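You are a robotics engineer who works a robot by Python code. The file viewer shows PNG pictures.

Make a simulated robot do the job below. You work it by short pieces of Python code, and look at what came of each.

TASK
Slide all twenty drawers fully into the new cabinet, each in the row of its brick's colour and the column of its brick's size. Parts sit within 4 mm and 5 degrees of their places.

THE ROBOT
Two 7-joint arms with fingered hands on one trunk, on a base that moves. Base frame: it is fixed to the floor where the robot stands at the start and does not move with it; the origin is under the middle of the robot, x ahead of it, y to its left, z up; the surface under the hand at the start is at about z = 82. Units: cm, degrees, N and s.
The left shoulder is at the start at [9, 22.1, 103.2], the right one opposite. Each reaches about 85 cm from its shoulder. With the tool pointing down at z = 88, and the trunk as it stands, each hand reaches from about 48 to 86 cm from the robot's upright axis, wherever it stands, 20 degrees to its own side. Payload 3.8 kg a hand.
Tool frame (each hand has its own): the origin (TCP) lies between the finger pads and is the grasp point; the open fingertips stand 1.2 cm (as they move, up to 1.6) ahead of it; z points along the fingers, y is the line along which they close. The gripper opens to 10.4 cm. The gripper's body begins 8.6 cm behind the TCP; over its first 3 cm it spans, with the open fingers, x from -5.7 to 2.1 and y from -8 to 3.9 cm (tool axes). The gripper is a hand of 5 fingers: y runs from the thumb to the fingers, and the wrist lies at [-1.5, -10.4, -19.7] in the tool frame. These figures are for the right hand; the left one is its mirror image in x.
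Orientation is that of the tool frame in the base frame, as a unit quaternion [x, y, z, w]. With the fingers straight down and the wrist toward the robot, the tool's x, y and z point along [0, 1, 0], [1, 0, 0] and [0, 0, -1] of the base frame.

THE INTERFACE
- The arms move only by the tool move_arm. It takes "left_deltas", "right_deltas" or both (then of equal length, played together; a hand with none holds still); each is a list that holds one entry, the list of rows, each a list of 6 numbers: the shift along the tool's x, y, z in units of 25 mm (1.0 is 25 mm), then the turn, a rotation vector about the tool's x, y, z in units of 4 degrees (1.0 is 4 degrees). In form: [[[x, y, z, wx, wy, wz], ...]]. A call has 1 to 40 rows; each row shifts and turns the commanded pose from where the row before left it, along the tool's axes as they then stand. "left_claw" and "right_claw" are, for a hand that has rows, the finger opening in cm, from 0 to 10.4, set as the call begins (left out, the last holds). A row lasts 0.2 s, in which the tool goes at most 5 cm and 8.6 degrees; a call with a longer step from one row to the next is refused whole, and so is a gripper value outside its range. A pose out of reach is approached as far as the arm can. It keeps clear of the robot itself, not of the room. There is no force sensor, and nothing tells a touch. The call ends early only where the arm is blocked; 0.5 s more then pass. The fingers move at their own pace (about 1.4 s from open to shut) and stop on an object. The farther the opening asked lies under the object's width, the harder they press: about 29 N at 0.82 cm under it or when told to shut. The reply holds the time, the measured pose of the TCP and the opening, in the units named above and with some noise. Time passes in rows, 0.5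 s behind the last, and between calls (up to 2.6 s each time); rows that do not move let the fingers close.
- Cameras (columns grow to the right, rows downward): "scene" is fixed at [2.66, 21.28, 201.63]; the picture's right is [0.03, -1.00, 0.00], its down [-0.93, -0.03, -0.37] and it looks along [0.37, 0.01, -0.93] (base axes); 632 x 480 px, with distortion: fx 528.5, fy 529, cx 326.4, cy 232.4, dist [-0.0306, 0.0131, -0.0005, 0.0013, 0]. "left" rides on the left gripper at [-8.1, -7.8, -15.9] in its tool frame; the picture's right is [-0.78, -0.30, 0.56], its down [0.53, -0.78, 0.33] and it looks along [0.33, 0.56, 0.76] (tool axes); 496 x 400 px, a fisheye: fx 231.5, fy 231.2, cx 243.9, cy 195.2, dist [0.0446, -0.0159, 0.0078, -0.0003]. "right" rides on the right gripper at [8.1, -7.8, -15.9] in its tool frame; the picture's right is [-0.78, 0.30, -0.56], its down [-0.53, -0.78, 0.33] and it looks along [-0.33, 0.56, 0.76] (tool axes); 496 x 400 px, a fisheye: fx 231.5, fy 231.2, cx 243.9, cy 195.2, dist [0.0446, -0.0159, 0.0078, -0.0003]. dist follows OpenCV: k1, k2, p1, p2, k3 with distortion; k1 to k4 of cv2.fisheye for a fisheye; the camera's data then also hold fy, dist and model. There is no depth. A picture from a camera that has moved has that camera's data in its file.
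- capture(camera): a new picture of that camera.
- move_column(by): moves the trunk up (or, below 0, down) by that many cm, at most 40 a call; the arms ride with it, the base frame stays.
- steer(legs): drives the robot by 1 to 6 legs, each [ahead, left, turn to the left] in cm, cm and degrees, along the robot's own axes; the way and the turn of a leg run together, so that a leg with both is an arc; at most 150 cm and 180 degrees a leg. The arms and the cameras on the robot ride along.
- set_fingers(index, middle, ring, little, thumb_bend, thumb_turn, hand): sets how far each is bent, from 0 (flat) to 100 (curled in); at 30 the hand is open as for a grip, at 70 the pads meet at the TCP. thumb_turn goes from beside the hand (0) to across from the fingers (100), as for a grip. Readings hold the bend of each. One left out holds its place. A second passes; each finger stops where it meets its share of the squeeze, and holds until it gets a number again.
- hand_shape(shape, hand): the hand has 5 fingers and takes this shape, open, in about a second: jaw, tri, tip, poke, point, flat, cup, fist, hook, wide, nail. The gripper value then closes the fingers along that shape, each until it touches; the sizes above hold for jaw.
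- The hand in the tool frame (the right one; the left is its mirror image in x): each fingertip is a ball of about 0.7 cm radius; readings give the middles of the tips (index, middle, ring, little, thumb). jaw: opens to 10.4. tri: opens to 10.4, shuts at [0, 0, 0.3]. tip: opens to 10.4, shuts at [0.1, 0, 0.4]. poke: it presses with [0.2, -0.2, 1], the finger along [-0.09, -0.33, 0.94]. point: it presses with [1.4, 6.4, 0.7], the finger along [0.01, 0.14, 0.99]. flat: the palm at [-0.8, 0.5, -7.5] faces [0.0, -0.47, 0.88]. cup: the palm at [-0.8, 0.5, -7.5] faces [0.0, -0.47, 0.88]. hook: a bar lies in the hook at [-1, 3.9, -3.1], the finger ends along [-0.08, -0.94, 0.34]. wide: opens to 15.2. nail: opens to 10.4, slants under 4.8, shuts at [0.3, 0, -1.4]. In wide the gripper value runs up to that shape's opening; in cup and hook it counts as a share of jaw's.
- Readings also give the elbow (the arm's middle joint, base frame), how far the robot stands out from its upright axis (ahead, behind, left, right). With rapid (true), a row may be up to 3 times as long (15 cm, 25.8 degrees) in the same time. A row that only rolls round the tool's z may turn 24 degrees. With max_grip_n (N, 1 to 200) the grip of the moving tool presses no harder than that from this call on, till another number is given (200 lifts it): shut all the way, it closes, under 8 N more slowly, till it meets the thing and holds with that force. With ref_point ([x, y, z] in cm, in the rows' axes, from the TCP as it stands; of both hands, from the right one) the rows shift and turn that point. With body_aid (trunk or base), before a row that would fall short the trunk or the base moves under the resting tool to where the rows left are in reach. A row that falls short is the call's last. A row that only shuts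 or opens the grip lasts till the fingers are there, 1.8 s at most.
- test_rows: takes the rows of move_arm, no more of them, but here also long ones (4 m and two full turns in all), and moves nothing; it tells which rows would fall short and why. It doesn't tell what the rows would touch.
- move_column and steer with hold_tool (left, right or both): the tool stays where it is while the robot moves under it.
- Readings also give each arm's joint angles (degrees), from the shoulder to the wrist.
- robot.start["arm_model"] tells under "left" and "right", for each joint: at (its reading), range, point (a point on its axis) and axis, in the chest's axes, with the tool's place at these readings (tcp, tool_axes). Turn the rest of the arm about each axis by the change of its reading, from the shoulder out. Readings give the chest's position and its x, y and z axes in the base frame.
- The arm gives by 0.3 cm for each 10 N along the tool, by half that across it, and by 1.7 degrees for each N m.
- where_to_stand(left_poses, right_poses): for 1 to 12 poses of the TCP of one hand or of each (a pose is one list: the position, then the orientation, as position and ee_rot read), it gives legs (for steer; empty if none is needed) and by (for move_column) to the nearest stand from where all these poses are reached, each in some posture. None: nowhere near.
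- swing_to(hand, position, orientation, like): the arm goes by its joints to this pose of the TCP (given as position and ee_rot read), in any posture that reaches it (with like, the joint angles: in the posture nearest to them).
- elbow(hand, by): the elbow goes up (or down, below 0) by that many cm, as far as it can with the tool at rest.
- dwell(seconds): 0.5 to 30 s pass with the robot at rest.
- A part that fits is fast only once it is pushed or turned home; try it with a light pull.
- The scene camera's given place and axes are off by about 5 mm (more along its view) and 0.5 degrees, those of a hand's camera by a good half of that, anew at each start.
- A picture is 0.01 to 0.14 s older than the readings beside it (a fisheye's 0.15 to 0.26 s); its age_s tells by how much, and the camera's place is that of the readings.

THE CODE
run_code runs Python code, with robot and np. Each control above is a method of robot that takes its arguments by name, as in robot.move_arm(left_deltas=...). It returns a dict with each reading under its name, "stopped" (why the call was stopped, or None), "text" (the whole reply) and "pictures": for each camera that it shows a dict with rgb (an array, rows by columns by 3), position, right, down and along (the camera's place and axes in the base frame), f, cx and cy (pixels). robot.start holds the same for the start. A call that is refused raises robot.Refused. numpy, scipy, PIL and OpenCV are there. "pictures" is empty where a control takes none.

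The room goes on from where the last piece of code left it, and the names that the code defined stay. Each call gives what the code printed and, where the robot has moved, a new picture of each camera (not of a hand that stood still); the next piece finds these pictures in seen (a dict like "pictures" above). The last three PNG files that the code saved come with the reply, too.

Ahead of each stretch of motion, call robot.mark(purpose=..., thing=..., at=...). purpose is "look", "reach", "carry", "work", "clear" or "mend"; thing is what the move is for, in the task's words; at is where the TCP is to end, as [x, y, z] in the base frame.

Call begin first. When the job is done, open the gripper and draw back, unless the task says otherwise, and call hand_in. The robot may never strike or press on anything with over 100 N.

Request:
begin()

```text
The code runs in /workdir/runs/start0.
time_s: 0.0
left_position: [41.03, 38.76, 115.63]
left_ee_rot: [0.707, 0.707, 0.0, 0.0]
left_width: 10.37
left_shape: jaw
left_bend: [30.0, 30.0, 30.0, 30.0, 30.0, 97.0]
left_fingertips: [[-0.72, 5.79, 0.27], [1.08, 5.93, 0.43], [2.81, 5.99, 0.06], [4.3, 5.77, -1.96], [-0.01, -5.88, 0.16]]
left_joint angles: [39.7, 107.8, 24.2, 104.9, 109.3, -94.7, 21.5]
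left_elbow: [7.41, 49.15, 113.61]
right_position: [55.78, -1.86, 125.82]
right_ee_rot: [0.707, 0.707, 0.0, 0.0]
right_width: 10.35
right_shape: jaw
right_bend: [30.0, 30.0, 30.0, 30.0, 30.0, 97.0]
right_fingertips: [[0.57, 5.69, 0.26], [-1.14, 5.93, 0.43], [-2.8, 5.86, -0.03], [-4.31, 5.7, -1.91], [0.01, -5.93, 0.17]]
right_joint angles: [145.2, 5.2, -66.5, 49.1, -104.6, 108.9, -138.2]
right_elbow: [31.05, -22.1, 122.4]
trunk travel left (down, up): [-12.5, 33.1]
robot x, y, heading: [0.3, 0.19, 0.1]
stands out: [63.4, 31.6, 56.7, 30.2]
chest position: [5.15, -0.0, 104.28]
chest axes: [[0.9593, 0.0, -0.2825], [0.0, 1.0, -0.0001], [0.2825, 0.0001, 0.9593]]
at 0 s; pictures: scene, right, left
```

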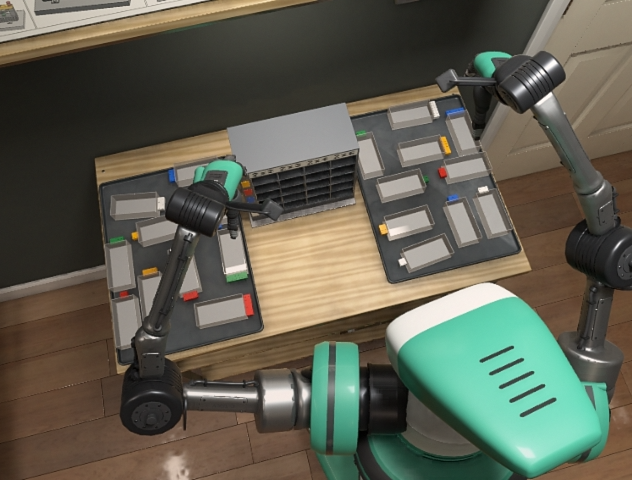

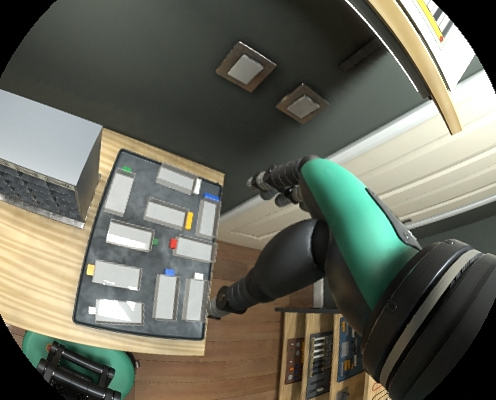

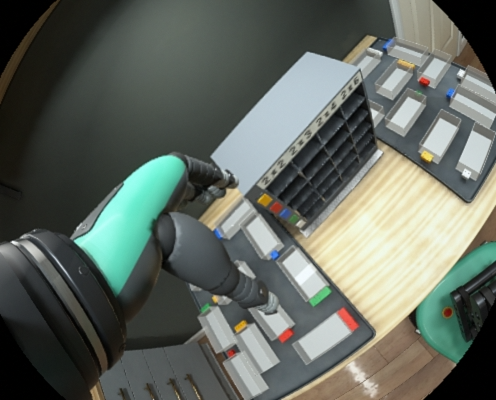

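```python
import numpy as np, cv2
from PIL import Image
print(robot.start.keys())
for k,v in robot.start.items():
    if k not in('pictures','text'): print(k,v)
P=robot.start['pictures']
for k,v in P.items():
    print(k,{a:(b if a!='rgb' else b.shape) for a,b in v.items()})
def crop(pic,box,s,name):
    im=pic['rgb'] if isinstance(pic,dict) else pic
    x0,y0,x1,y1=box
    c=cv2.resize(np.ascontiguousarray(im[y0:y1,x0:x1]),None,fx=s,fy=s,interpolation=cv2.INTER_CUBIC)
    Image.fromarray(c).save(name)
crop(P['scene'],(80,90,370,380),4,'a.png')
crop(P['scene'],(320,70,560,310),5,'b.png')
crop(P['left'],(190,30,496,400),3.5,'c.png')
```

```text
dict_keys(['stopped', 'text', 'time_s', 'left_position', 'left_ee_rot', 'left_width', 'left_shape', 'left_bend', 'left_fingertips', 'left_joint angles', 'left_elbow', 'right_position', 'right_ee_rot', 'right_width', 'right_shape', 'right_bend', 'right_fingertips', 'right_joint angles', 'right_elbow', 'trunk travel left (down, up)', 'robot x, y, heading', 'stands out', 'chest position', 'chest axes', 'pictures', 'arm_model'])
stopped None
time_s 0.0
left_position [41.03, 38.76, 115.63]
left_ee_rot [0.707, 0.707, 0.0, 0.0]
left_width 10.37
left_shape jaw
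left_bend [30.0, 30.0, 30.0, 30.0, 30.0, 97.0]
left_fingertips [[-0.72, 5.79, 0.27], [1.08, 5.93, 0.43], [2.81, 5.99, 0.06], [4.3, 5.77, -1.96], [-0.01, -5.88, 0.16]]
left_joint angles [39.7, 107.8, 24.2, 104.9, 109.3, -94.7, 21.5]
left_elbow [7.41, 49.15, 113.61]
right_position [55.78, -1.86, 125.82]
right_ee_rot [0.707, 0.707, 0.0, 0.0]
right_width 10.35
right_shape jaw
right_bend [30.0, 30.0, 30.0, 30.0, 30.0, 97.0]
right_fingertips [[0.57, 5.69, 0.26], [-1.14, 5.93, 0.43], [-2.8, 5.86, -0.03], [-4.31, 5.7, -1.91], [0.01, -5.93, 0.17]]
right_joint angles [145.2, 5.2, -66.5, 49.1, -104.6, 108.9, -138.2]
right_elbow [31.05, -22.1, 122.4]
trunk travel left (down, up) [-12.5, 33.1]
robot x, y, heading [0.3, 0.19, 0.1]
stands out [63.4, 31.6, 56.7, 30.2]
chest position [5.15, -0.0, 104.28]
chest axes [[0.9593, 0.0, -0.2825], [0.0, 1.0, -0.0001], [0.2825, 0.0001, 0.9593]]
arm_model {'left': {'at': [39.71, 107.77, 24.17, 104.93, 109.26, -94.65, 21.55], 'range': [[-66.0, 170.0], [-23.0, 147.0], [-147.0, 147.0], [2.0, 144.0], [-164.0, 164.0], [-115.0, 115.0], [-172.0, 172.0]], 'point': [[3.96, 15.2, 0.02], [3.96, 22.1, 0.02], [2.25, 30.44, 2.08], [-0.4, 49.54, 9.49], [4.51, 48.32, 19.15], [15.38, 40.15, 36.83], [19.79, 40.15, 33.55]], 'axis': [[0.0, -1.0, -0.0001], [0.7691, 0.0, 0.6392], [0.1951, -0.9523, -0.2348], [0.8702, 0.2785, -0.4065], [-0.4874, 0.3662, -0.7927], [-0.2191, -0.9301, -0.2949], [-0.8029, 0.0002, 0.5961]], 'slides': [False, False, False, False, False, False, False], 'tcp': [30.97, 38.65, 20.86], 'tool_axes': [[0.0002, 1.0, 0.0], [0.9593, -0.0002, 0.2825], [0.2825, 0.0, -0.9593]]}, 'right': {'at': [145.17, 5.19, -66.47, 49.06, -104.64, 108.91, -138.19], 'range': [[-66.0, 170.0], [-23.0, 147.0], [-147.0, 147.0], [2.0, 144.0], [-164.0, 164.0], [-115.0, 115.0],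 [-172.0, 172.0]], 'point': [[3.96, -15.22, 0.02], [3.96, -22.12, 0.02], [8.95, -22.91, 7.18], [19.74, -22.06, 24.77], [23.24, -17.42, 33.99], [26.82, -3.36, 50.93], [31.24, -3.35, 47.65]], 'axis': [[0.0, -1.0, -0.0001], [0.821, 0.0001, -0.5709], [0.5686, -0.0904, 0.8176], [-0.7733, -0.3977, 0.4938], [0.1606, 0.6305, 0.7594], [-0.398, 0.7454, -0.5347], [0.8024, 0.0004, -0.5967]], 'slides': [False, False, False, False, False, False, False], 'tcp': [42.4, -1.85, 34.95], 'tool_axes': [[-0.0003, 1.0, 0.0002], [0.9595, 0.0002, 0.2817], [0.2817, 0.0003, -0.9595]]}}
scene {'position': array([  2.66,  21.28, 201.63]), 'right': array([ 0.0316, -0.9995,  0.    ]), 'down': array([-0.9295, -0.0294, -0.3676]), 'along': array([ 0.3674,  0.0116, -0.93  ]), 'f': 528.5, 'cx': 326.4, 'cy': 232.4, 'fy': 529.0, 'dist': array([-0.0306,  0.0131, -0.0005,  0.0013,  0.    ]), 'model': 'radial', 'age_s': 0.054, 'rgb': (480, 632, 3)}
right {'position': array([ 48.01,   6.3 , 141.83]), 'right': array([ 0.2969, -0.7757,  0.5569]), 'down': array([-0.7775, -0.535 , -0.3306]), 'along': array([ 0.5544, -0.3349, -0.7619]), 'f': 231.5, 'cx': 243.9, 'cy': 195.2, 'fy': 231.2, 'dist': array([ 0.0446, -0.0159,  0.0078, -0.0003]), 'model': 'fisheye', 'age_s': 0.194, 'rgb': (400, 496, 3)}
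left {'position': array([ 33.  ,  30.54, 131.43]), 'right': array([-0.2969, -0.7765, -0.5559]), 'down': array([-0.777 ,  0.5348, -0.332 ]), 'along': array([ 0.5551,  0.3333, -0.7621]), 'f': 231.5, 'cx': 243.9, 'cy': 195.2, 'fy': 231.2, 'dist': array([ 0.0446, -0.0159,  0.0078, -0.0003]), 'model': 'fisheye', 'age_s': 0.164, 'rgb': (400, 496, 3)}
at 0 s; pictures: a.png, b.png, c.png
```

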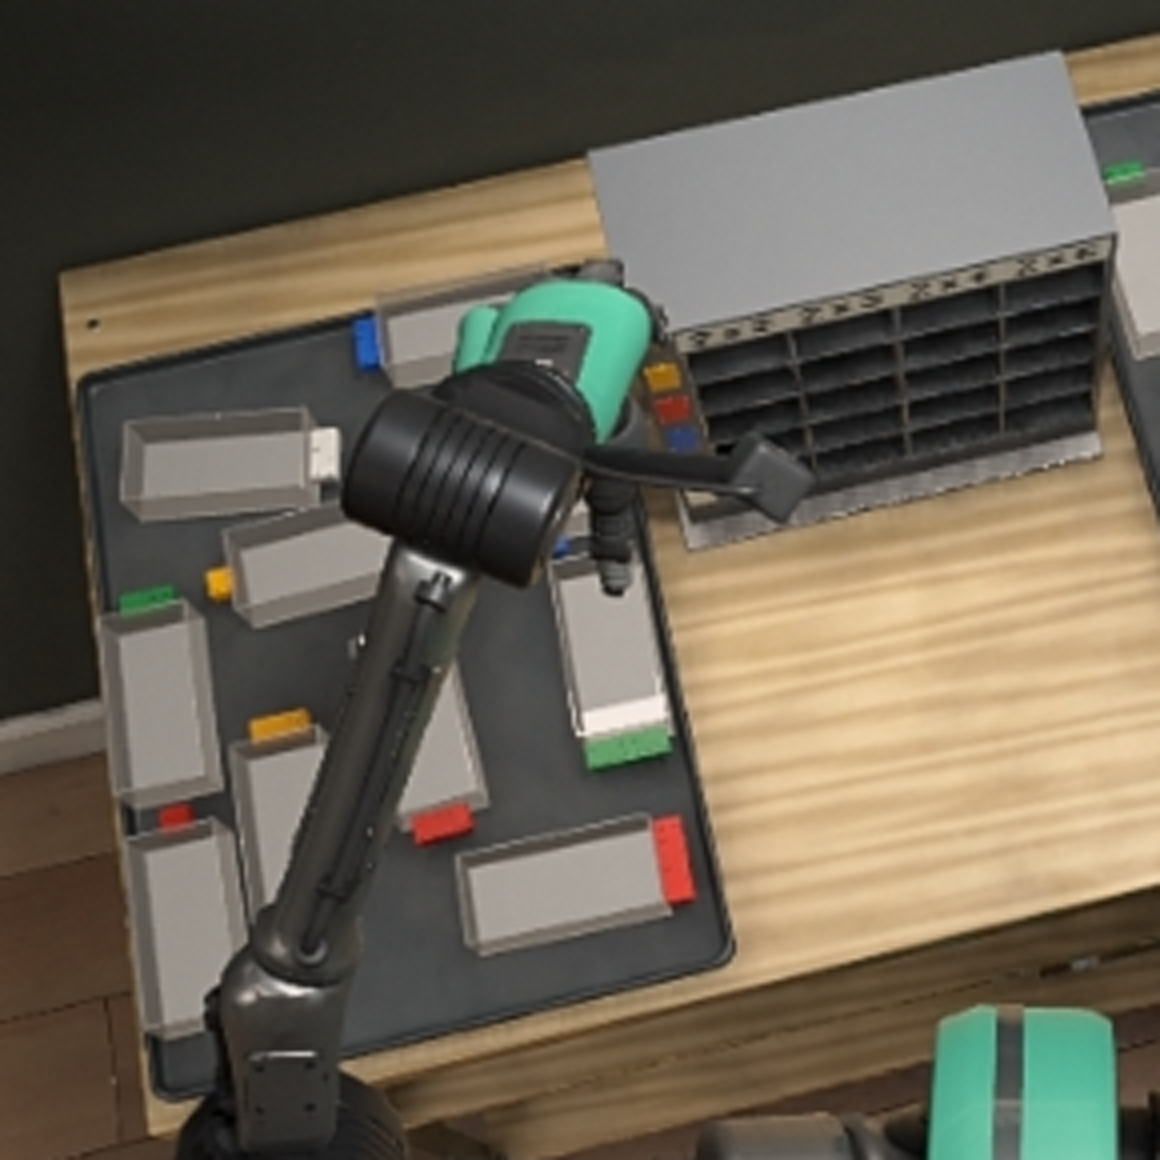

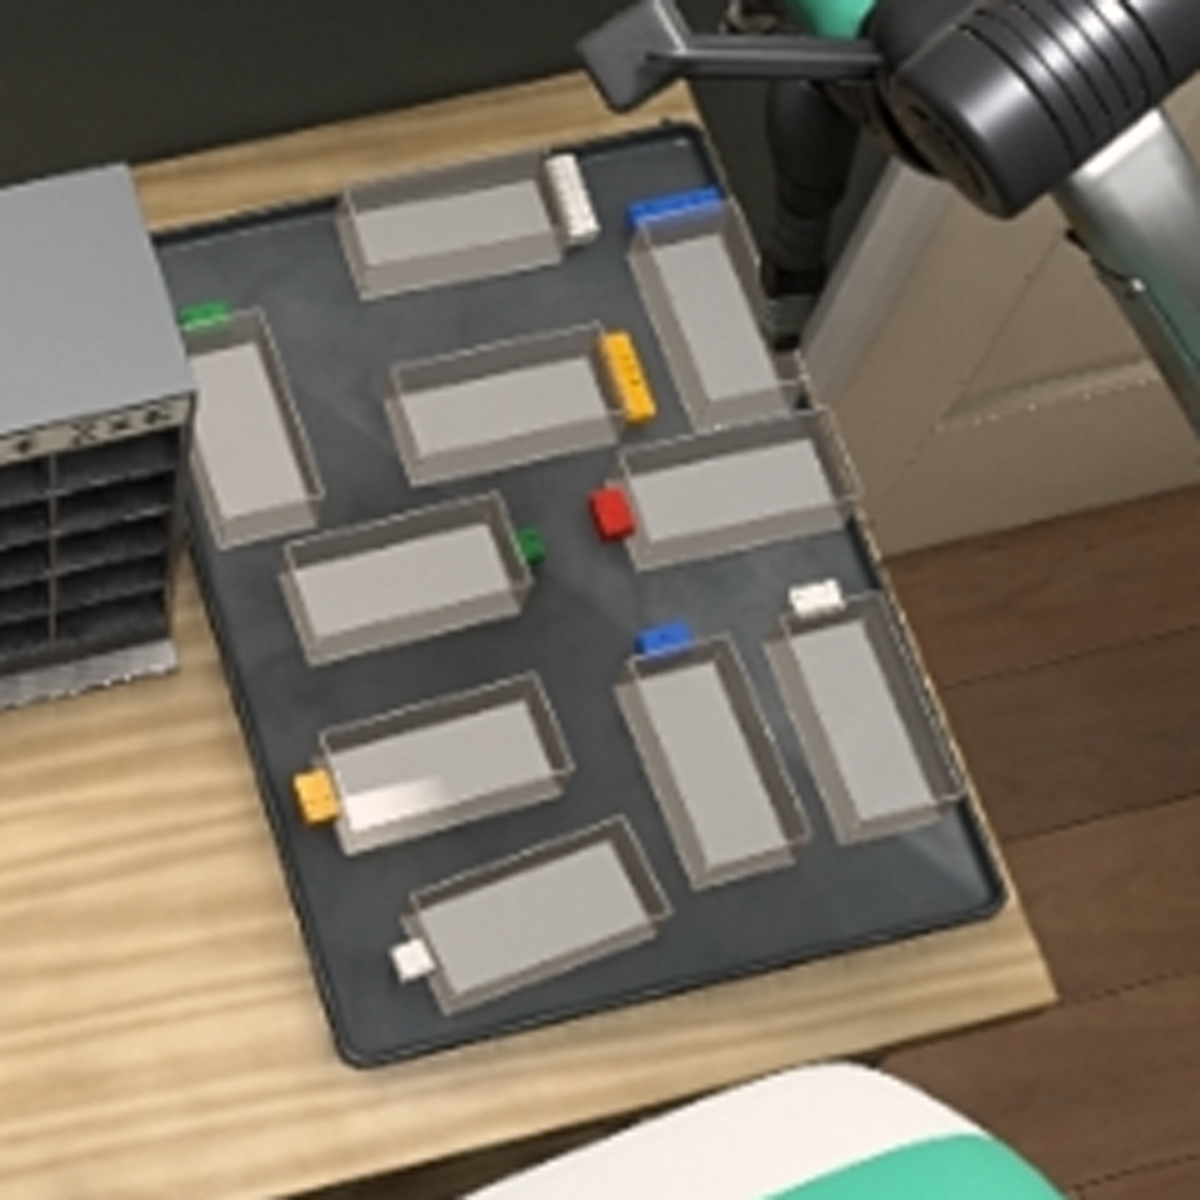

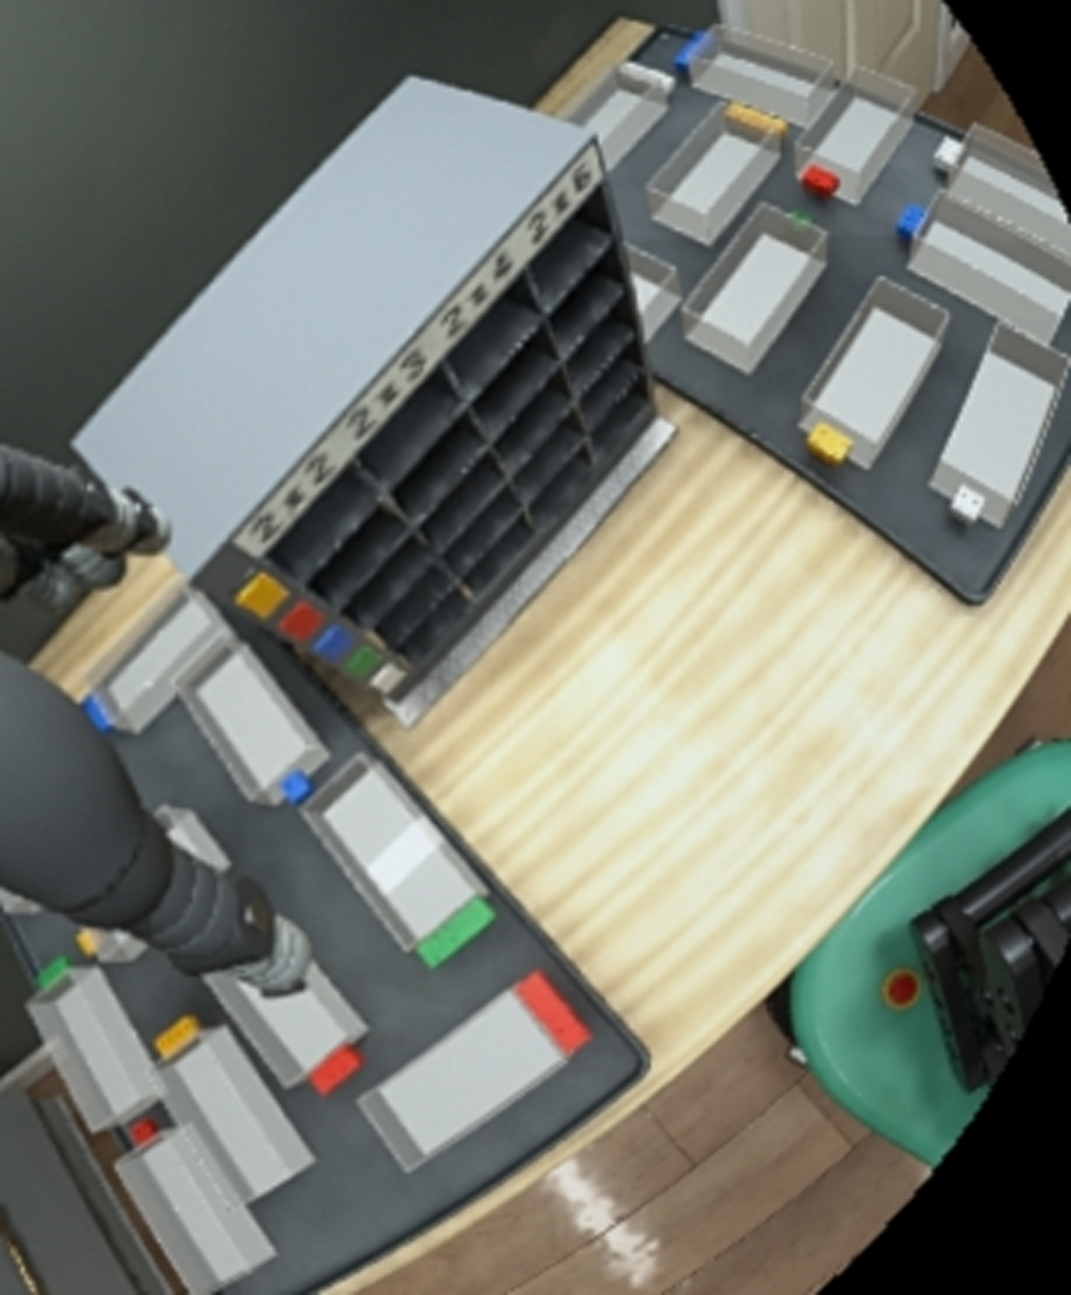

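```python
from scipy.spatial.transform import Rotation as Rot
from scipy.optimize import least_squares
import time, pickle
def cap(cam,n=1):
    ims=[];p=None
    for i in range(n):
        r=robot.capture(camera=cam); p=r['pictures'][cam]; ims.append(p['rgb'].astype(np.float32))
    p=dict(p); p['rgb']=np.clip(np.mean(ims,0)+.5,0,255).astype(np.uint8); p['r']={k:v for k,v in r.items() if k not in ('pictures',)}
    p['cam']=cam
    return p
def camR(p): return np.array([p['right'],p['down'],p['along']])
def proj(p,X):
    X=np.atleast_2d(np.asarray(X,float)); c=(X-p['position'])@camR(p).T
    if p['model']=='fisheye':
        r=np.hypot(c[:,0],c[:,1]); th=np.arctan2(r,c[:,2]); k=p['dist']
        td=th*(1+k[0]*th**2+k[1]*th**4+k[2]*th**6+k[3]*th**8); s=td/np.maximum(r,1e-9)
        return np.c_[p['cx']+p['f']*c[:,0]*s,p['cy']+p['fy']*c[:,1]*s]
    x=c[:,0]/c[:,2];y=c[:,1]/c[:,2];k1,k2,p1,p2,k3=p['dist'];r2=x*x+y*y;d=1+k1*r2+k2*r2**2+k3*r2**3
    return np.c_[p['cx']+p['f']*(x*d+2*p1*x*y+p2*(r2+2*x*x)),p['cy']+p['fy']*(y*d+p1*(r2+2*y*y)+2*p2*x*y)]
def ray(p,uv):
    uv=np.atleast_2d(np.asarray(uv,float))
    K=np.array([[p['f'],0,p['cx']],[0,p['fy'],p['cy']],[0,0,1]])
    if p['model']=='fisheye':
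        x=(uv[:,0]-p['cx'])/p['f'];y=(uv[:,1]-p['cy'])/p['fy'];td=np.hypot(x,y);th=td.copy();k=p['dist']
        for i in range(20): th=td/(1+k[0]*th**2+k[1]*th**4+k[2]*th**6+k[3]*th**8)
        s=np.sin(th)/np.maximum(td,1e-9); c=np.c_[x*s,y*s,np.cos(th)]
    else:
        n=cv2.undistortPoints(uv.reshape(-1,1,2),K,np.array(p['dist'])).reshape(-1,2); c=np.c_[n,np.ones(len(n))]
    d=c@camR(p); return d/np.linalg.norm(d,axis=1,keepdims=True)
def onz(p,uv,z):
    d=ray(p,uv); return p['position']+d*((z-p['position'][2])/d[:,2])[:,None]
def tri(obs):
    A=np.zeros((3,3));b=np.zeros(3)
    for p,uv in obs:
        d=ray(p,uv)[0];M=np.eye(3)-np.outer(d,d);A+=M;b+=M@p['position']
    X=np.linalg.solve(A,b); return X,[np.round(proj(p,X)[0]-np.array(uv),1) for p,uv in obs]
def remap(p,X,h,w,interp=cv2.INTER_CUBIC):
    uv=proj(p,X.reshape(-1,3)).astype(np.float32).reshape(h,w,2)
    return cv2.remap(p['rgb'],uv[...,0],uv[...,1],interp)
def gridcrop(pic,box,s,name,step=10,gain=1):
    im=pic['rgb']; x0,y0,x1,y1=box
    c=cv2.resize(np.ascontiguousarray(im[y0:y1,x0:x1]),None,fx=s,fy=s,interpolation=cv2.INTER_CUBIC)
    if gain!=1: c=(255*(c/255.)**(1/gain)).astype(np.uint8)
    for x in range((x0//step+1)*step,x1,step):
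        u=int((x-x0+.5)*s-.5); cv2.line(c,(u,0),(u,8),(255,255,0),1); cv2.putText(c,str(x),(u-12,20),0,.35,(255,255,0),1)
    for y in range((y0//step+1)*step,y1,step):
        u=int((y-y0+.5)*s-.5); cv2.line(c,(0,u),(8,u),(255,255,0),1); cv2.putText(c,str(y),(10,u+4),0,.35,(255,255,0),1)
    if name: Image.fromarray(c).save(name)
    return c
np.set_printoptions(precision=2,suppress=True,linewidth=160)
t=time.time()
S0=cap('scene',6);L0=cap('left',6);R0=cap('right',6)
print(time.time()-t,R0['r']['time_s'],R0['r']['text'])
print(L0['position'],R0['position'])
gridcrop(S0,(215,95,375,235),7,'a.png',gain=1.4)
gridcrop(L0,(200,40,400,250),5,'b.png',gain=1.4)
gridcrop(R0,(0,80,240,370),4,'c.png',gain=1.2)
```

```text
Traceback (most recent call last):
  File "code2", line 54, in <module>
    print(time.time()-t,R0['r']['time_s'],R0['r']['text'])
                        ~~~~~~~^^^^^^^^^^
KeyError: 'time_s'
at 0 s; pictures: none, as the robot has not moved
```

```python
print(R0['r'])
print(L0['position'],R0['position'])
gridcrop(S0,(215,95,375,235),7,'a.png',gain=1.4)
gridcrop(L0,(200,40,400,250),5,'b.png',gain=1.4)
gridcrop(R0,(0,80,240,370),4,'c.png',gain=1.2)
```

```text
{'stopped': None, 'text': 'taken', 'taken': ''}
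[ 33.    30.54 131.43] [ 48.01   6.3  141.83]
at 0 s; pictures: a.png, b.png, c.png
```

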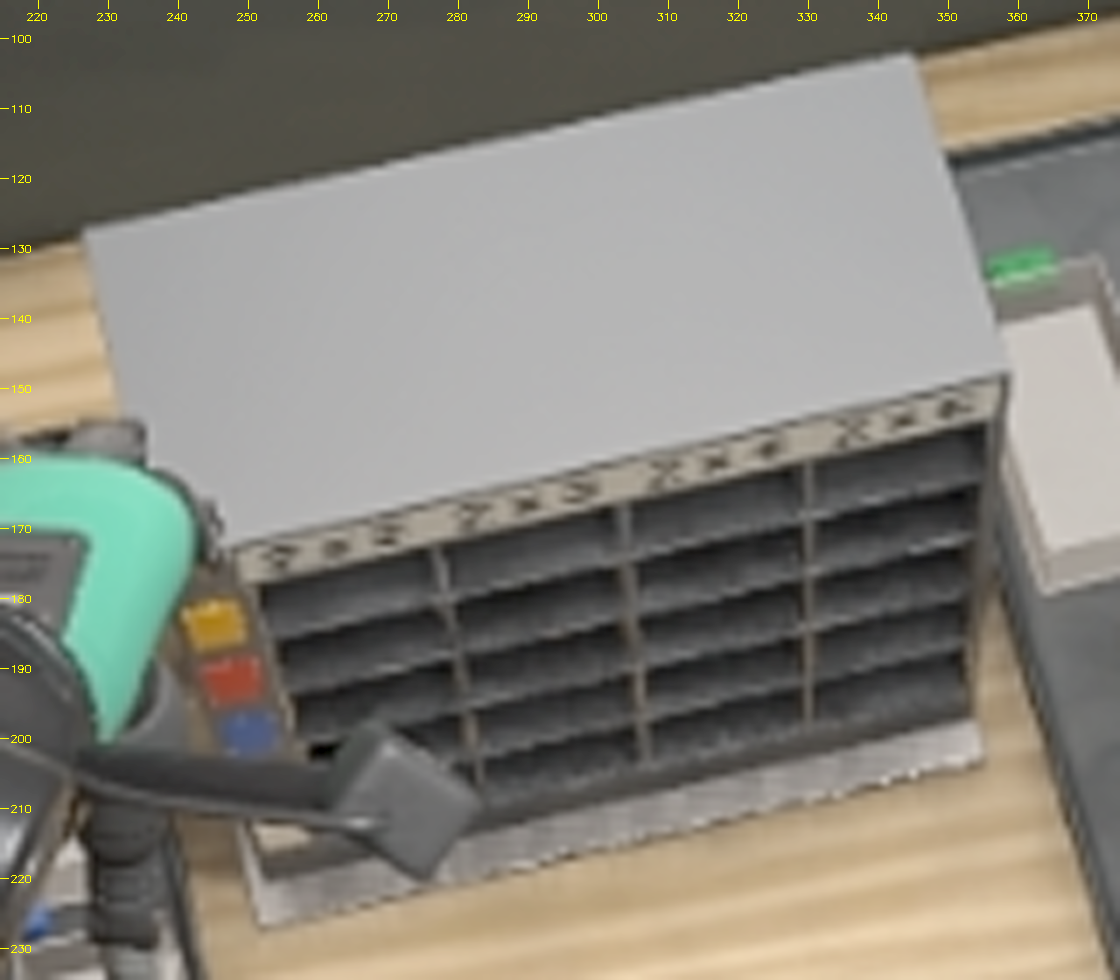

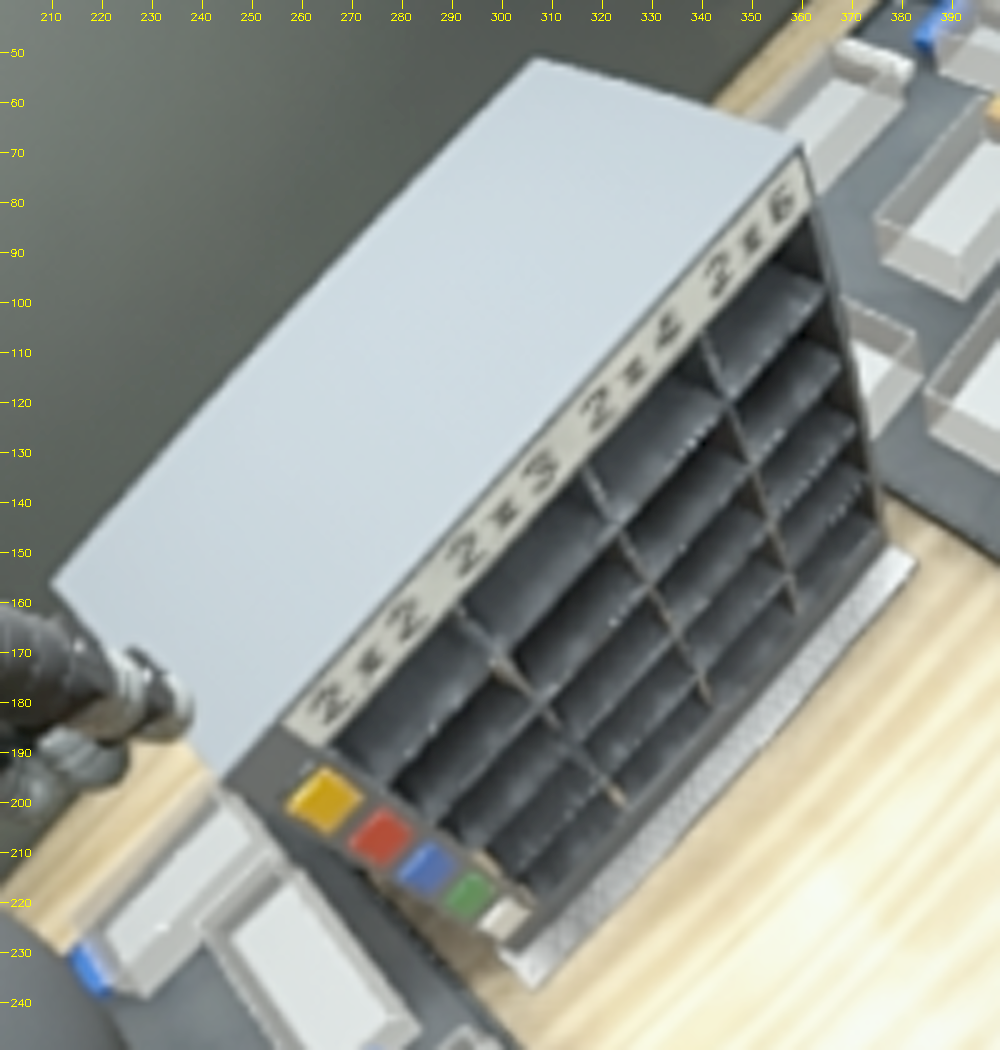

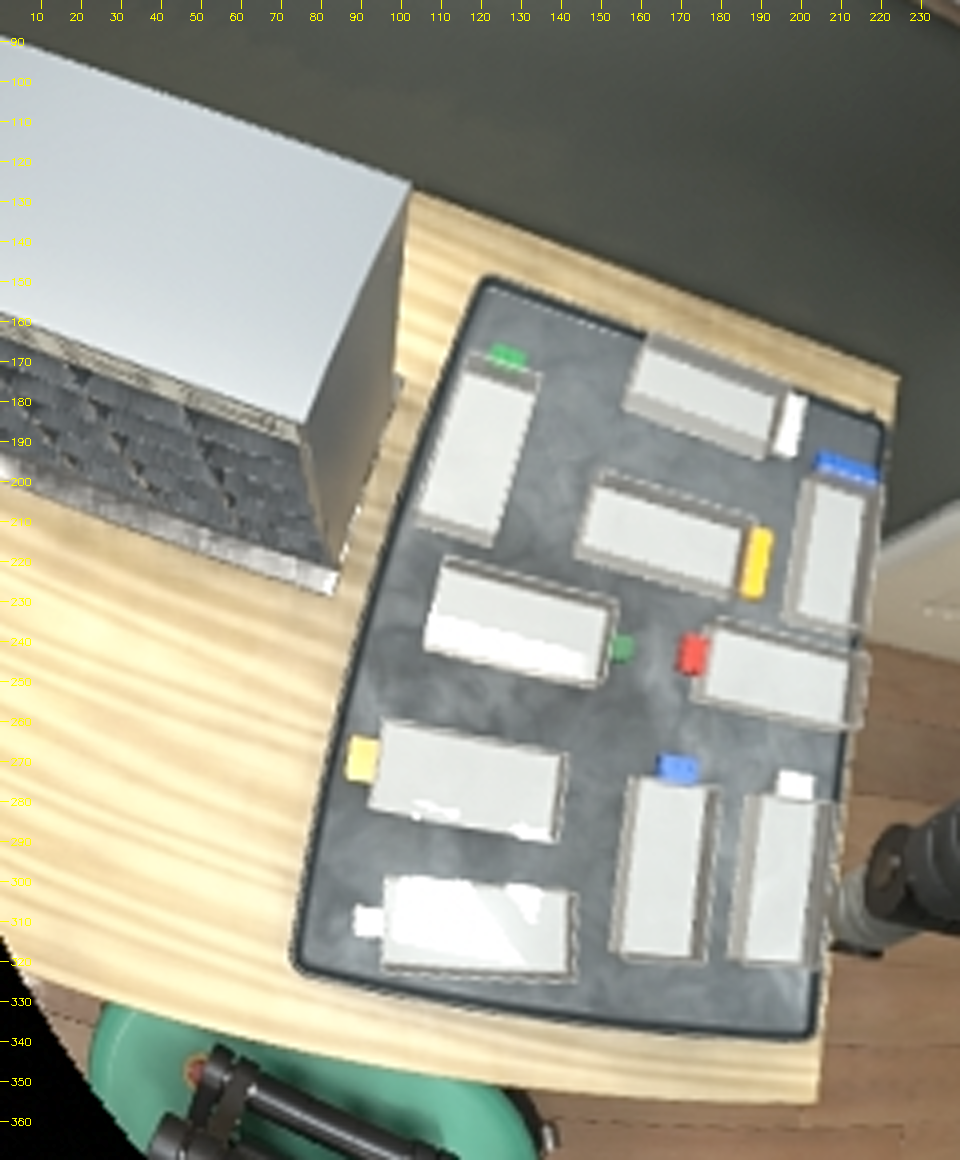

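```python
def px(box,s,u,v): return (box[0]+(u+.5)/s-.5, box[1]+(v+.5)/s-.5)
s=lambda u,v:(S0,px((215,95),7,u,v)); l=lambda u,v:(L0,px((200,40),5,u,v)); r=lambda u,v:(R0,px((0,80),4,u,v))
pts={'top back right':[s(912,53),l(537,56),r(412,182)],
'top front right':[s(1009,371),l(803,142),r(300,425)],
'top back left':[s(82,229),l(49,583)],
'plate fr':[s(984,765),l(919,563),r(332,595)],
'plate fl':[s(261,928),l(538,989)],
'label top left':[s(236,551),l(279,722)],
'yellow':[s(215,623),l(323,799)],
'red':[s(233,680),l(381,838)],
'blue':[s(250,733),l(426,869)],
'div1 r1':[s(449,601),l(495,658)],
'div2 r1':[s(626,563),l(616,525)],
'div3 r1':[s(810,519),l(730,400)],
'div2 bot':[s(645,761),l(710,703)],
'div3 bot':[s(809,723),l(798,614)],
}
for k,v in pts.items(): print(k,*tri(v))
s2=lambda u,v:(S0,px((320,70),5,u,v)); l2=lambda u,v:(L0,px((190,30),3.5,u,v))
pts={'table fr':[s2(1056,998),r(817,1102)],'table br':[s2(678,58),r(899,378),l2(620,17)],
'ybrick':[s2(316,795),r(363,759),l2(828,441)],'wbrick':[s2(411,958),r(369,921),l2(966,501)],'red':[s2(612,513),r(693,655),l2(821,181)],
'y floor bl':[s2(346,833),r(374,806)], 'g drawer fl bottom':[s2(314,664),l2(748,372)]}
for k,v in pts.items(): print(k,*tri(v))
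```

```text
top back right [ 69.29  19.77 106.95] [array([-1.4,  3.1]), array([ 0.1, -1.2]), array([ 2.4, -1.9])]
top front right [ 57.94  16.68 107.21] [array([-1.3,  3.9]), array([ 0.2, -2.5]), array([ 2. , -3.2])]
top back left [ 63.34  44.84 106.01] [array([-2.1,  1.2]), array([ 1.2, -2.6])]
plate fr [56.57 16.16 83.13] [array([-1. ,  2.5]), array([ 0.5, -1.9]), array([ 0.4, -1.4])]
plate fl [44.9  38.51 96.03] [array([0.9, 0.9]), array([-1.6, -0.3])]
label top left [ 53.03  39.34 105.07] [array([-1.9,  1.4]), array([ 1.2, -3.1])]
yellow [ 52.42  40.38 101.32] [array([-1.6,  1.8]), array([ 0.5, -3.2])]
red [52.08 40.24 97.9 ] [array([-1.3,  2.2]), array([-0.1, -3.3])]
blue [50.48 39.53 97.37] [array([-0.8,  2.4]), array([-0.8, -3.2])]
div1 r1 [57.79 34.21 93.63] [array([-1.1, -0.2]), array([ 1.3, -0.6])]
div2 r1 [57.55 27.95 96.9 ] [array([0.3, 0.2]), array([-0.4, -0.1])]
div3 r1 [58.61 22.07 97.93] [array([0.5, 0.8]), array([-1.1, -0.4])]
div2 bot [58.35 27.99 79.53] [array([0.2, 1.2]), array([-0.9, -0.9])]
div3 bot [59.47 22.06 80.37] [array([0.3, 1.9]), array([-1.3, -1.4])]
table fr [ 41.04 -24.66  84.69] [array([-1.4,  0.5]), array([1.3, 0.1])]
table br [ 96.45 -11.34  80.24] [array([-1.2,  1.9]), array([ 1.5, -1.6]), array([0.9, 0.2])]
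ybrick [49.33  9.68 85.18] [array([-1.3,  2.8]), array([ 0.2, -2.1]), array([ 1.2, -2.4])]
wbrick [41.4   5.37 85.41] [array([-1.3,  2.3]), array([ 0.1, -1.8]), array([ 1.4, -2.2])]
red [65.26 -5.34 84.05] [array([-1.3,  3.4]), array([ 1.2, -2.1]), array([ 0.4, -1.5])]
y floor bl [47.04  7.97 87.79] [array([1.3, 0.5]), array([-1. , -1.1])]
g drawer fl bottom [58.81  8.87 79.95] [array([0.1, 1.9]), array([-1.2, -1.6])]
at 0 s; pictures: none, as the robot has not moved
```

```python
for k,uv in {'fr':s2(1056,998)[1],'br':s2(678,58)[1],'bl':px((80,90),4,60,271),'fl':px((80,90),4,146,1137)}.items(): print(k,onz(S0,uv,82))
YAW=np.radians(13.0); O=np.array([55.,29.,0])
def TR(yaw): return np.array([[np.cos(yaw),-np.sin(yaw),0],[np.sin(yaw),np.cos(yaw),0],[0,0,1]])
def T2W(X): return np.asarray(X,float)@TR(YAW).T+O
def W2T(X): return (np.asarray(X,float)-O)@TR(YAW)
def topview(p,z,u0,u1,v0,v1,ppc=20,name=None,grid=5,gain=1):
    h=int((u1-u0)*ppc);w=int((v1-v0)*ppc)
    U,V=np.meshgrid(u1-(np.arange(h))/ppc,v1-(np.arange(w))/ppc,indexing='ij')
    X=T2W(np.stack([U,V,np.full_like(U,z)],-1))
    c=remap(p,X,h,w)
    if gain!=1: c=(255*(c/255.)**(1/gain)).astype(np.uint8)
    if grid:
        for u in np.arange(np.ceil(u0/grid)*grid,u1,grid):
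            y=int(round((u1-u)*ppc)); cv2.line(c,(0,y),(12,y),(255,255,0),1); cv2.putText(c,'%g'%u,(14,y+4),0,.4,(255,255,0),1)
            for v in np.arange(np.ceil(v0/grid)*grid,v1,grid):
                x=int(round((v1-v)*ppc)); cv2.drawMarker(c,(x,y),(255,0,255),cv2.MARKER_CROSS,5,1)
        for v in np.arange(np.ceil(v0/grid)*grid,v1,grid):
            x=int(round((v1-v)*ppc)); cv2.line(c,(x,0),(x,12),(255,255,0),1); cv2.putText(c,'%g'%v,(x-8,24),0,.4,(255,255,0),1)
    if name: Image.fromarray(c).save(name)
    return c
topview(S0,82.5,-32,28,-54,54,14,'a.png')
topview(L0,82.5,-32,28,-54,54,14,'b.png')
topview(R0,82.5,-32,28,-54,54,14,'c.png');
```

```text
fr [[ 42.05 -26.06  82.  ]]
br [[ 95.73 -11.24  82.  ]]
bl [[68.93 83.65 82.  ]]
fl [[14.76 68.33 82.  ]]
at 0 s; pictures: a.png, b.png, c.png
```

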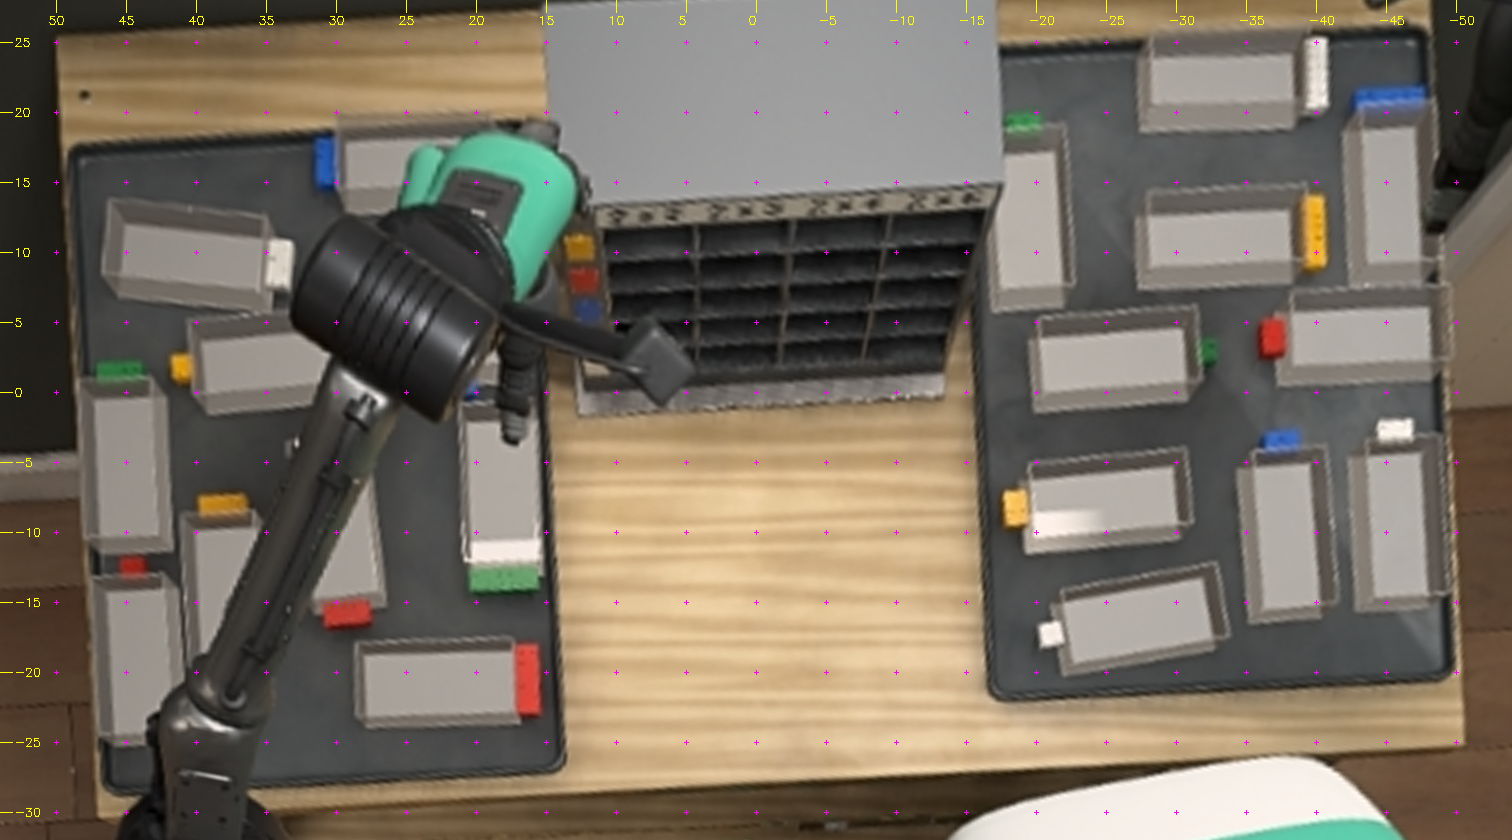

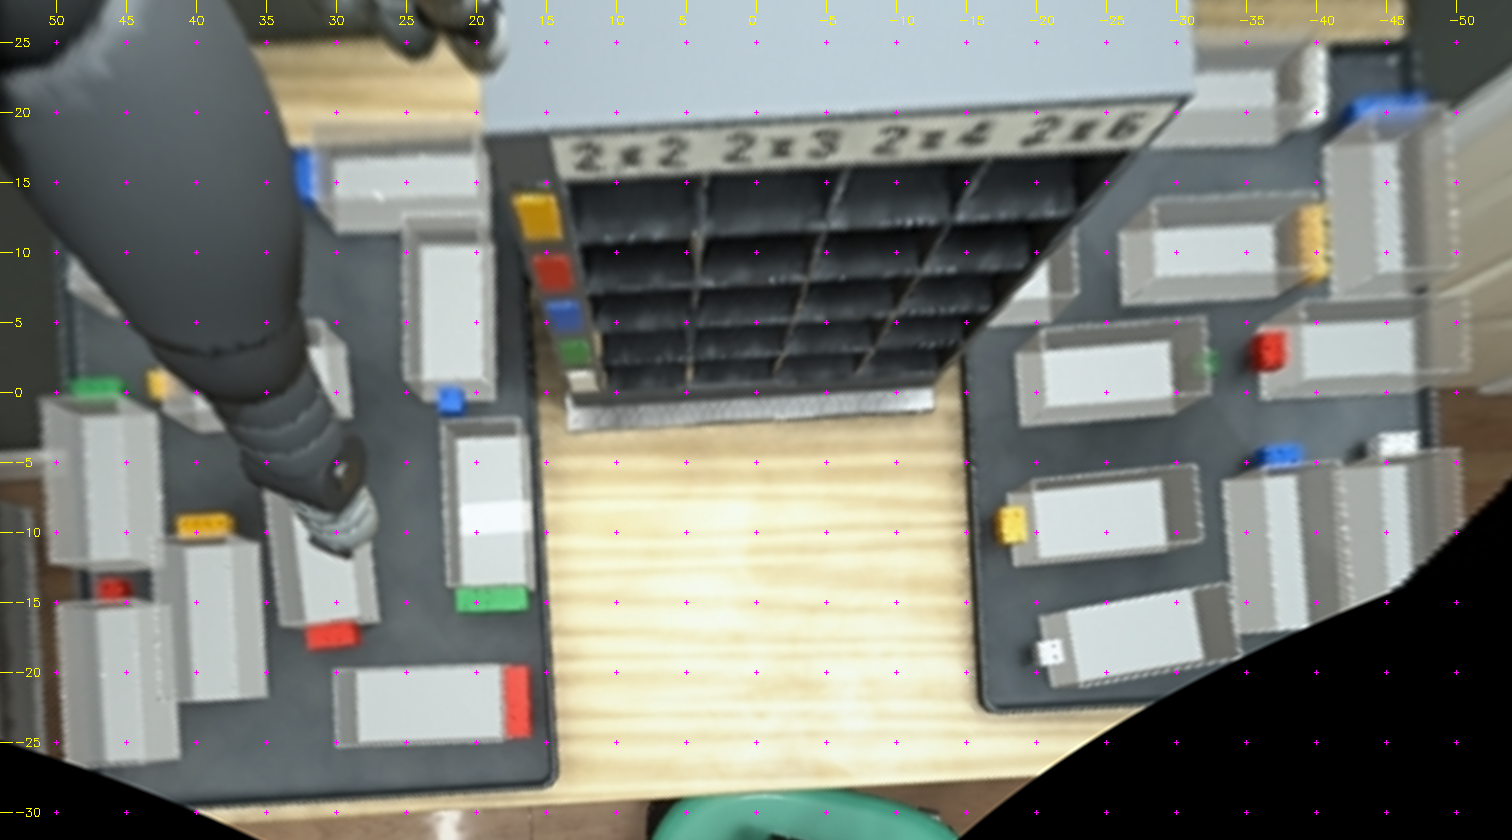

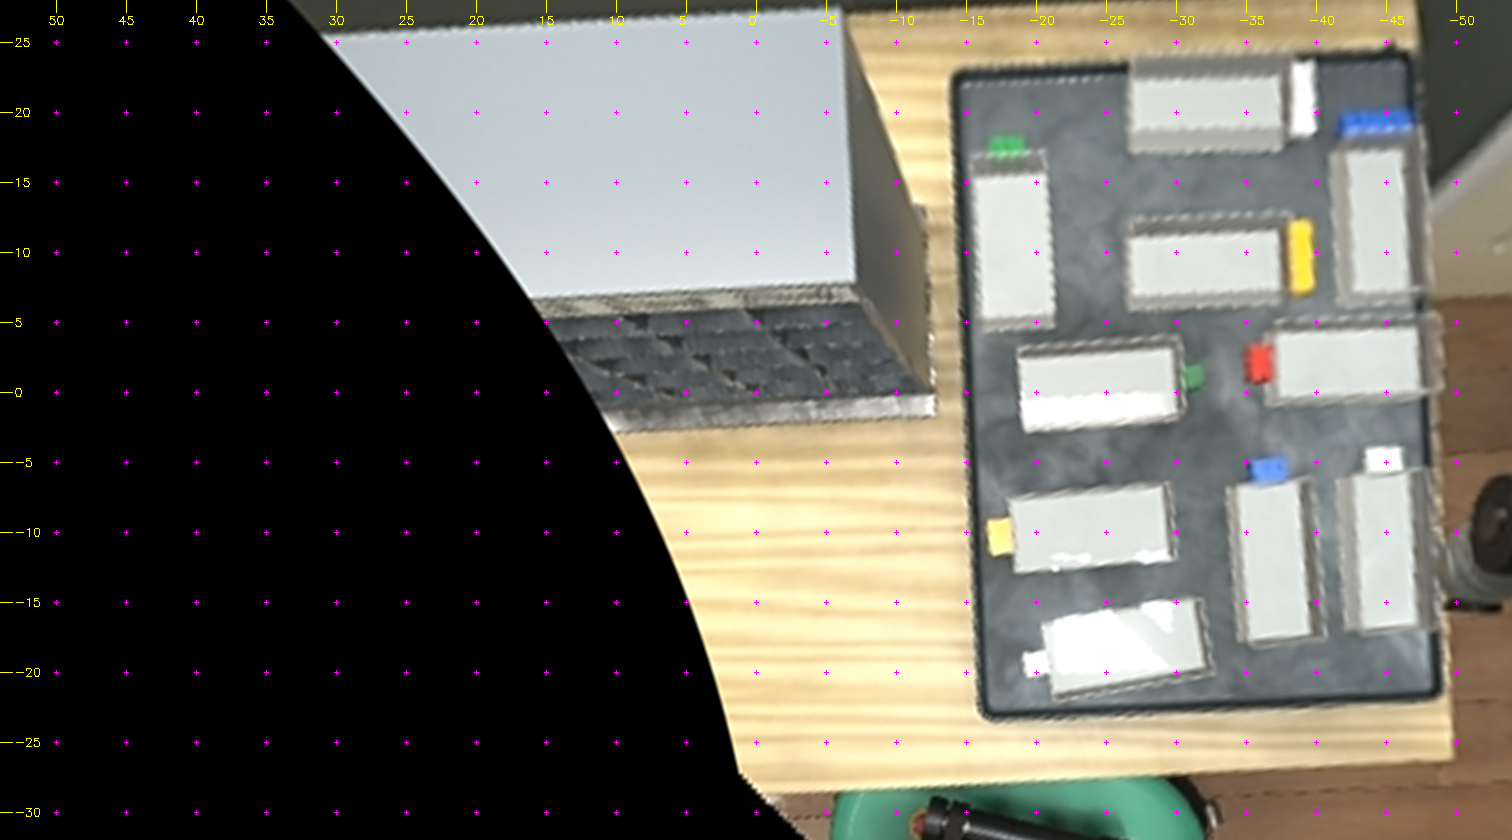

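```python
for i in range(3):
    p=robot.capture(camera='left')['pictures']['left']; print(repr(p['position'].tolist()),p['right'].tolist(),p['age_s'])
from scipy.ndimage import map_coordinates, gaussian_filter1d
CORR={'scene':np.zeros(6),'left':np.zeros(6),'right':np.zeros(6)}
def corr(p,c=None,extra=None):
    c=CORR[p['cam']] if c is None else c
    if extra is not None: c=c+extra
    R=camR(p); U,_,Vt=np.linalg.svd(R); R=U@Vt
    R2=Rot.from_rotvec(np.radians(c[:3])).as_matrix()@R
    q=dict(p); q['right'],q['down'],q['along']=R2; q['position']=np.asarray(p['position'])+c[3:]@R
    return q
# points: structure model
def cabpts(q):
    x0,y0,yaw,vr,vl,D,zt,zp,up,vpr,vpl,zT=q[:12]
    R=TR(np.radians(yaw)); f=lambda u,v,z: np.array([x0,y0,0])+R@np.array([u,v,z])
    return {'tbr':f(D,vr,zt),'tfr':f(0,vr,zt),'tbl':f(D,vl,zt),'tfl':f(0,vl,zt),'pfr':f(up,vpr,zp),'pfl':f(up,vpl,zp)}
obs={'tbr':[s(912,53),l(537,56),r(412,182)],'tfr':[s(1009,371),l(803,142),r(300,425)],'tbl':[s(82,229),l(49,583)],'tfl':[l(221,783)],
'pfr':[s(984,765),l(919,563),r(332,595)],'pfl':[s(261,928),l(538,989)]}
s3=lambda u,v:(S0,px((80,90),4,u,v))
free={'tfrc':([s2(1056,998),r(817,1102)],'T'),'tbrc':([s2(678,58),r(899,378),l2(620,17)],'T'),
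'y':([s2(316,795),r(363,759),l2(828,441)],'B'),'w':([s2(411,958),r(369,921),l2(966,501)],'B'),'r':([s2(612,513),r(693,655),l2(821,181)],'B'),
'b':([s2(664,638),r(678,769),l2(911,222)],'B'),'r6':([s3(673,859),l2(553,1011)],'B'),'g6':([s3(627,749),l2(456,932)],'B'),'r4':([s3(443,823),l2(336,1069)],'B'),
'y4':([s3(279,724),l2(178,1037)],'B'),'r2':([s3(176,816),l2(145,1131)],'B'),'b4':([s3(367,343),l2(98,713)],'B')}
names=list(free)
def res(x):
    cs={'scene':x[:6],'left':x[6:12],'right':x[12:18]}; q=x[18:30]; zB=x[30]; xy=x[31:].reshape(-1,2)
    cp={k:corr(p,cs[k]) for k,p in (('scene',S0),('left',L0),('right',R0))}
    out=[]; C=cabpts(q)
    for k,v in obs.items():
        for p,uv in v: out+=list((proj(cp[p['cam']],C[k])[0]-uv)/.5)
    for i,k in enumerate(names):
        X=np.r_[xy[i],q[11] if free[k][1]=='T' else zB]
        for p,uv in free[k][0]: out+=list((proj(cp[p['cam']],X)[0]-uv)/.6)
    out+=list(x[:3]/.5)+list(x[3:6]/[.5,.5,1])+list(x[6:9]/.3)+list(x[9:12]/.3)+list(x[12:15]/.3)+list(x[15:18]/.3)
    out+=[(q[3]+12)/.01,(q[7]-q[11]-.3)/.1,(q[11]-82)/.5]
    return np.array(out)
x=np.r_[np.zeros(18),55,28,15.5,-12,14,12,106,82.3,-1.5,-12,14,82,85.3,np.concatenate([onz(free[k][0][0][0],free[k][0][0][1],84)[0,:2] for k in names])]
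sol=least_squares(res,x); x=sol.x
print(x[:18].reshape(3,6)); print(x[18:31]); print(sol.fun)
print(np.sqrt(np.diag(np.linalg.inv(sol.jac.T@sol.jac)))[:31])
```

```text
[33.0, 30.54, 131.43] [-0.2969, -0.7765, -0.5559] 0.164
[33.0, 30.54, 131.43] [-0.2969, -0.7765, -0.5559] 0.164
[33.0, 30.54, 131.43] [-0.2969, -0.7765, -0.5559] 0.164
[[ 0.34  0.17  0.14  0.11  0.41 -0.01]
 [-0.17 -0.26 -0.17 -0.04 -0.   -0.16]
 [-0.06 -0.01  0.14 -0.05 -0.16  0.19]]
[ 54.28  28.17  15.99 -12.    13.47  11.51 107.17  82.38  -1.27 -12.18  13.83  82.07  84.38]
[-0.48 -0.34 -0.33  0.65 -0.7   0.06  0.39  0.78  0.59 -0.78  0.57 -0.53 -0.09 -0.21  0.83 -0.14 -0.5   0.21  0.54 -0.8  -0.45  0.88 -0.03  0.98  0.37  0.09
 -0.7  -0.24  0.13 -0.01 -0.15 -0.06 -0.72 -0.65  0.14  0.19  0.95 -0.    0.11  0.17 -0.06 -0.32  0.14  0.01  0.23 -0.04  0.29 -0.14 -0.18  0.47 -0.18  0.45
 -0.1   0.24 -0.33 -0.75 -0.19  1.16  0.03 -0.53 -0.06 -0.88 -0.   -0.08  0.04  0.06 -0.08 -0.53  0.28  0.37 -0.28 -0.11  0.29 -0.03  0.11  0.4  -0.27 -0.31
  0.09  0.17 -0.16 -0.12 -0.1  -0.26  0.29  0.19  0.68  0.35  0.27  0.21  0.81 -0.01 -0.56 -0.87 -0.57 -0.14 -0.   -0.55 -0.19 -0.04  0.46 -0.18 -0.53  0.63
 -0.    0.06  0.15]
[0.2  0.2  0.2  0.37 0.38 0.62 0.19 0.19 0.19 0.22 0.24 0.22 0.22 0.23 0.22 0.26 0.23 0.22 0.28 0.24 0.26 0.01 0.2  0.12 0.29 0.41 0.15 0.11 0.21 0.41 0.42]
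at 0 s; pictures: none, as the robot has not moved
```

```python
CORR={'scene':x[:6].copy(),'left':x[6:12].copy(),'right':x[12:18].copy()}
YAW=np.radians(x[20]); O=np.array([x[18],x[19],0])
def frontview(p,u,v0,v1,z0,z1,ppc=40,name=None,gain=1.6,grid=1):
    h=int((z1-z0)*ppc);w=int((v1-v0)*ppc)
    Z,V=np.meshgrid(z1-(np.arange(h))/ppc,v1-(np.arange(w))/ppc,indexing='ij')
    X=T2W(np.stack([np.full_like(Z,u),V,Z],-1))
    c=remap(p,X,h,w)
    if gain!=1: c=(255*(c/255.)**(1/gain)).astype(np.uint8)
    if grid:
        for z in np.arange(np.ceil(z0/grid)*grid,z1,grid):
            y=int(round((z1-z)*ppc)); cv2.line(c,(0,y),(12,y),(255,255,0),1); cv2.putText(c,'%g'%z,(14,y+4),0,.4,(255,255,0),1)
        for v in np.arange(np.ceil(v0/grid)*grid,v1,grid):
            x=int(round((v1-v)*ppc)); cv2.line(c,(x,0),(x,12),(255,255,0),1); cv2.putText(c,'%g'%v,(x-8,24),0,.4,(255,255,0),1)
    if name: Image.fromarray(c).save(name)
    return c
frontview(corr(S0),0,-14,15,80,109,36,'a.png');frontview(corr(L0),0,-14,15,80,109,36,'b.png')
a=topview(corr(R0),82.4,-26,26,-50,-12,20);b=topview(corr(S0),82.4,-26,26,-50,-12,20)
Image.fromarray(np.hstack([a,b])).save('c.png')
```

```text
at 0 s; pictures: a.png, b.png, c.png
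```

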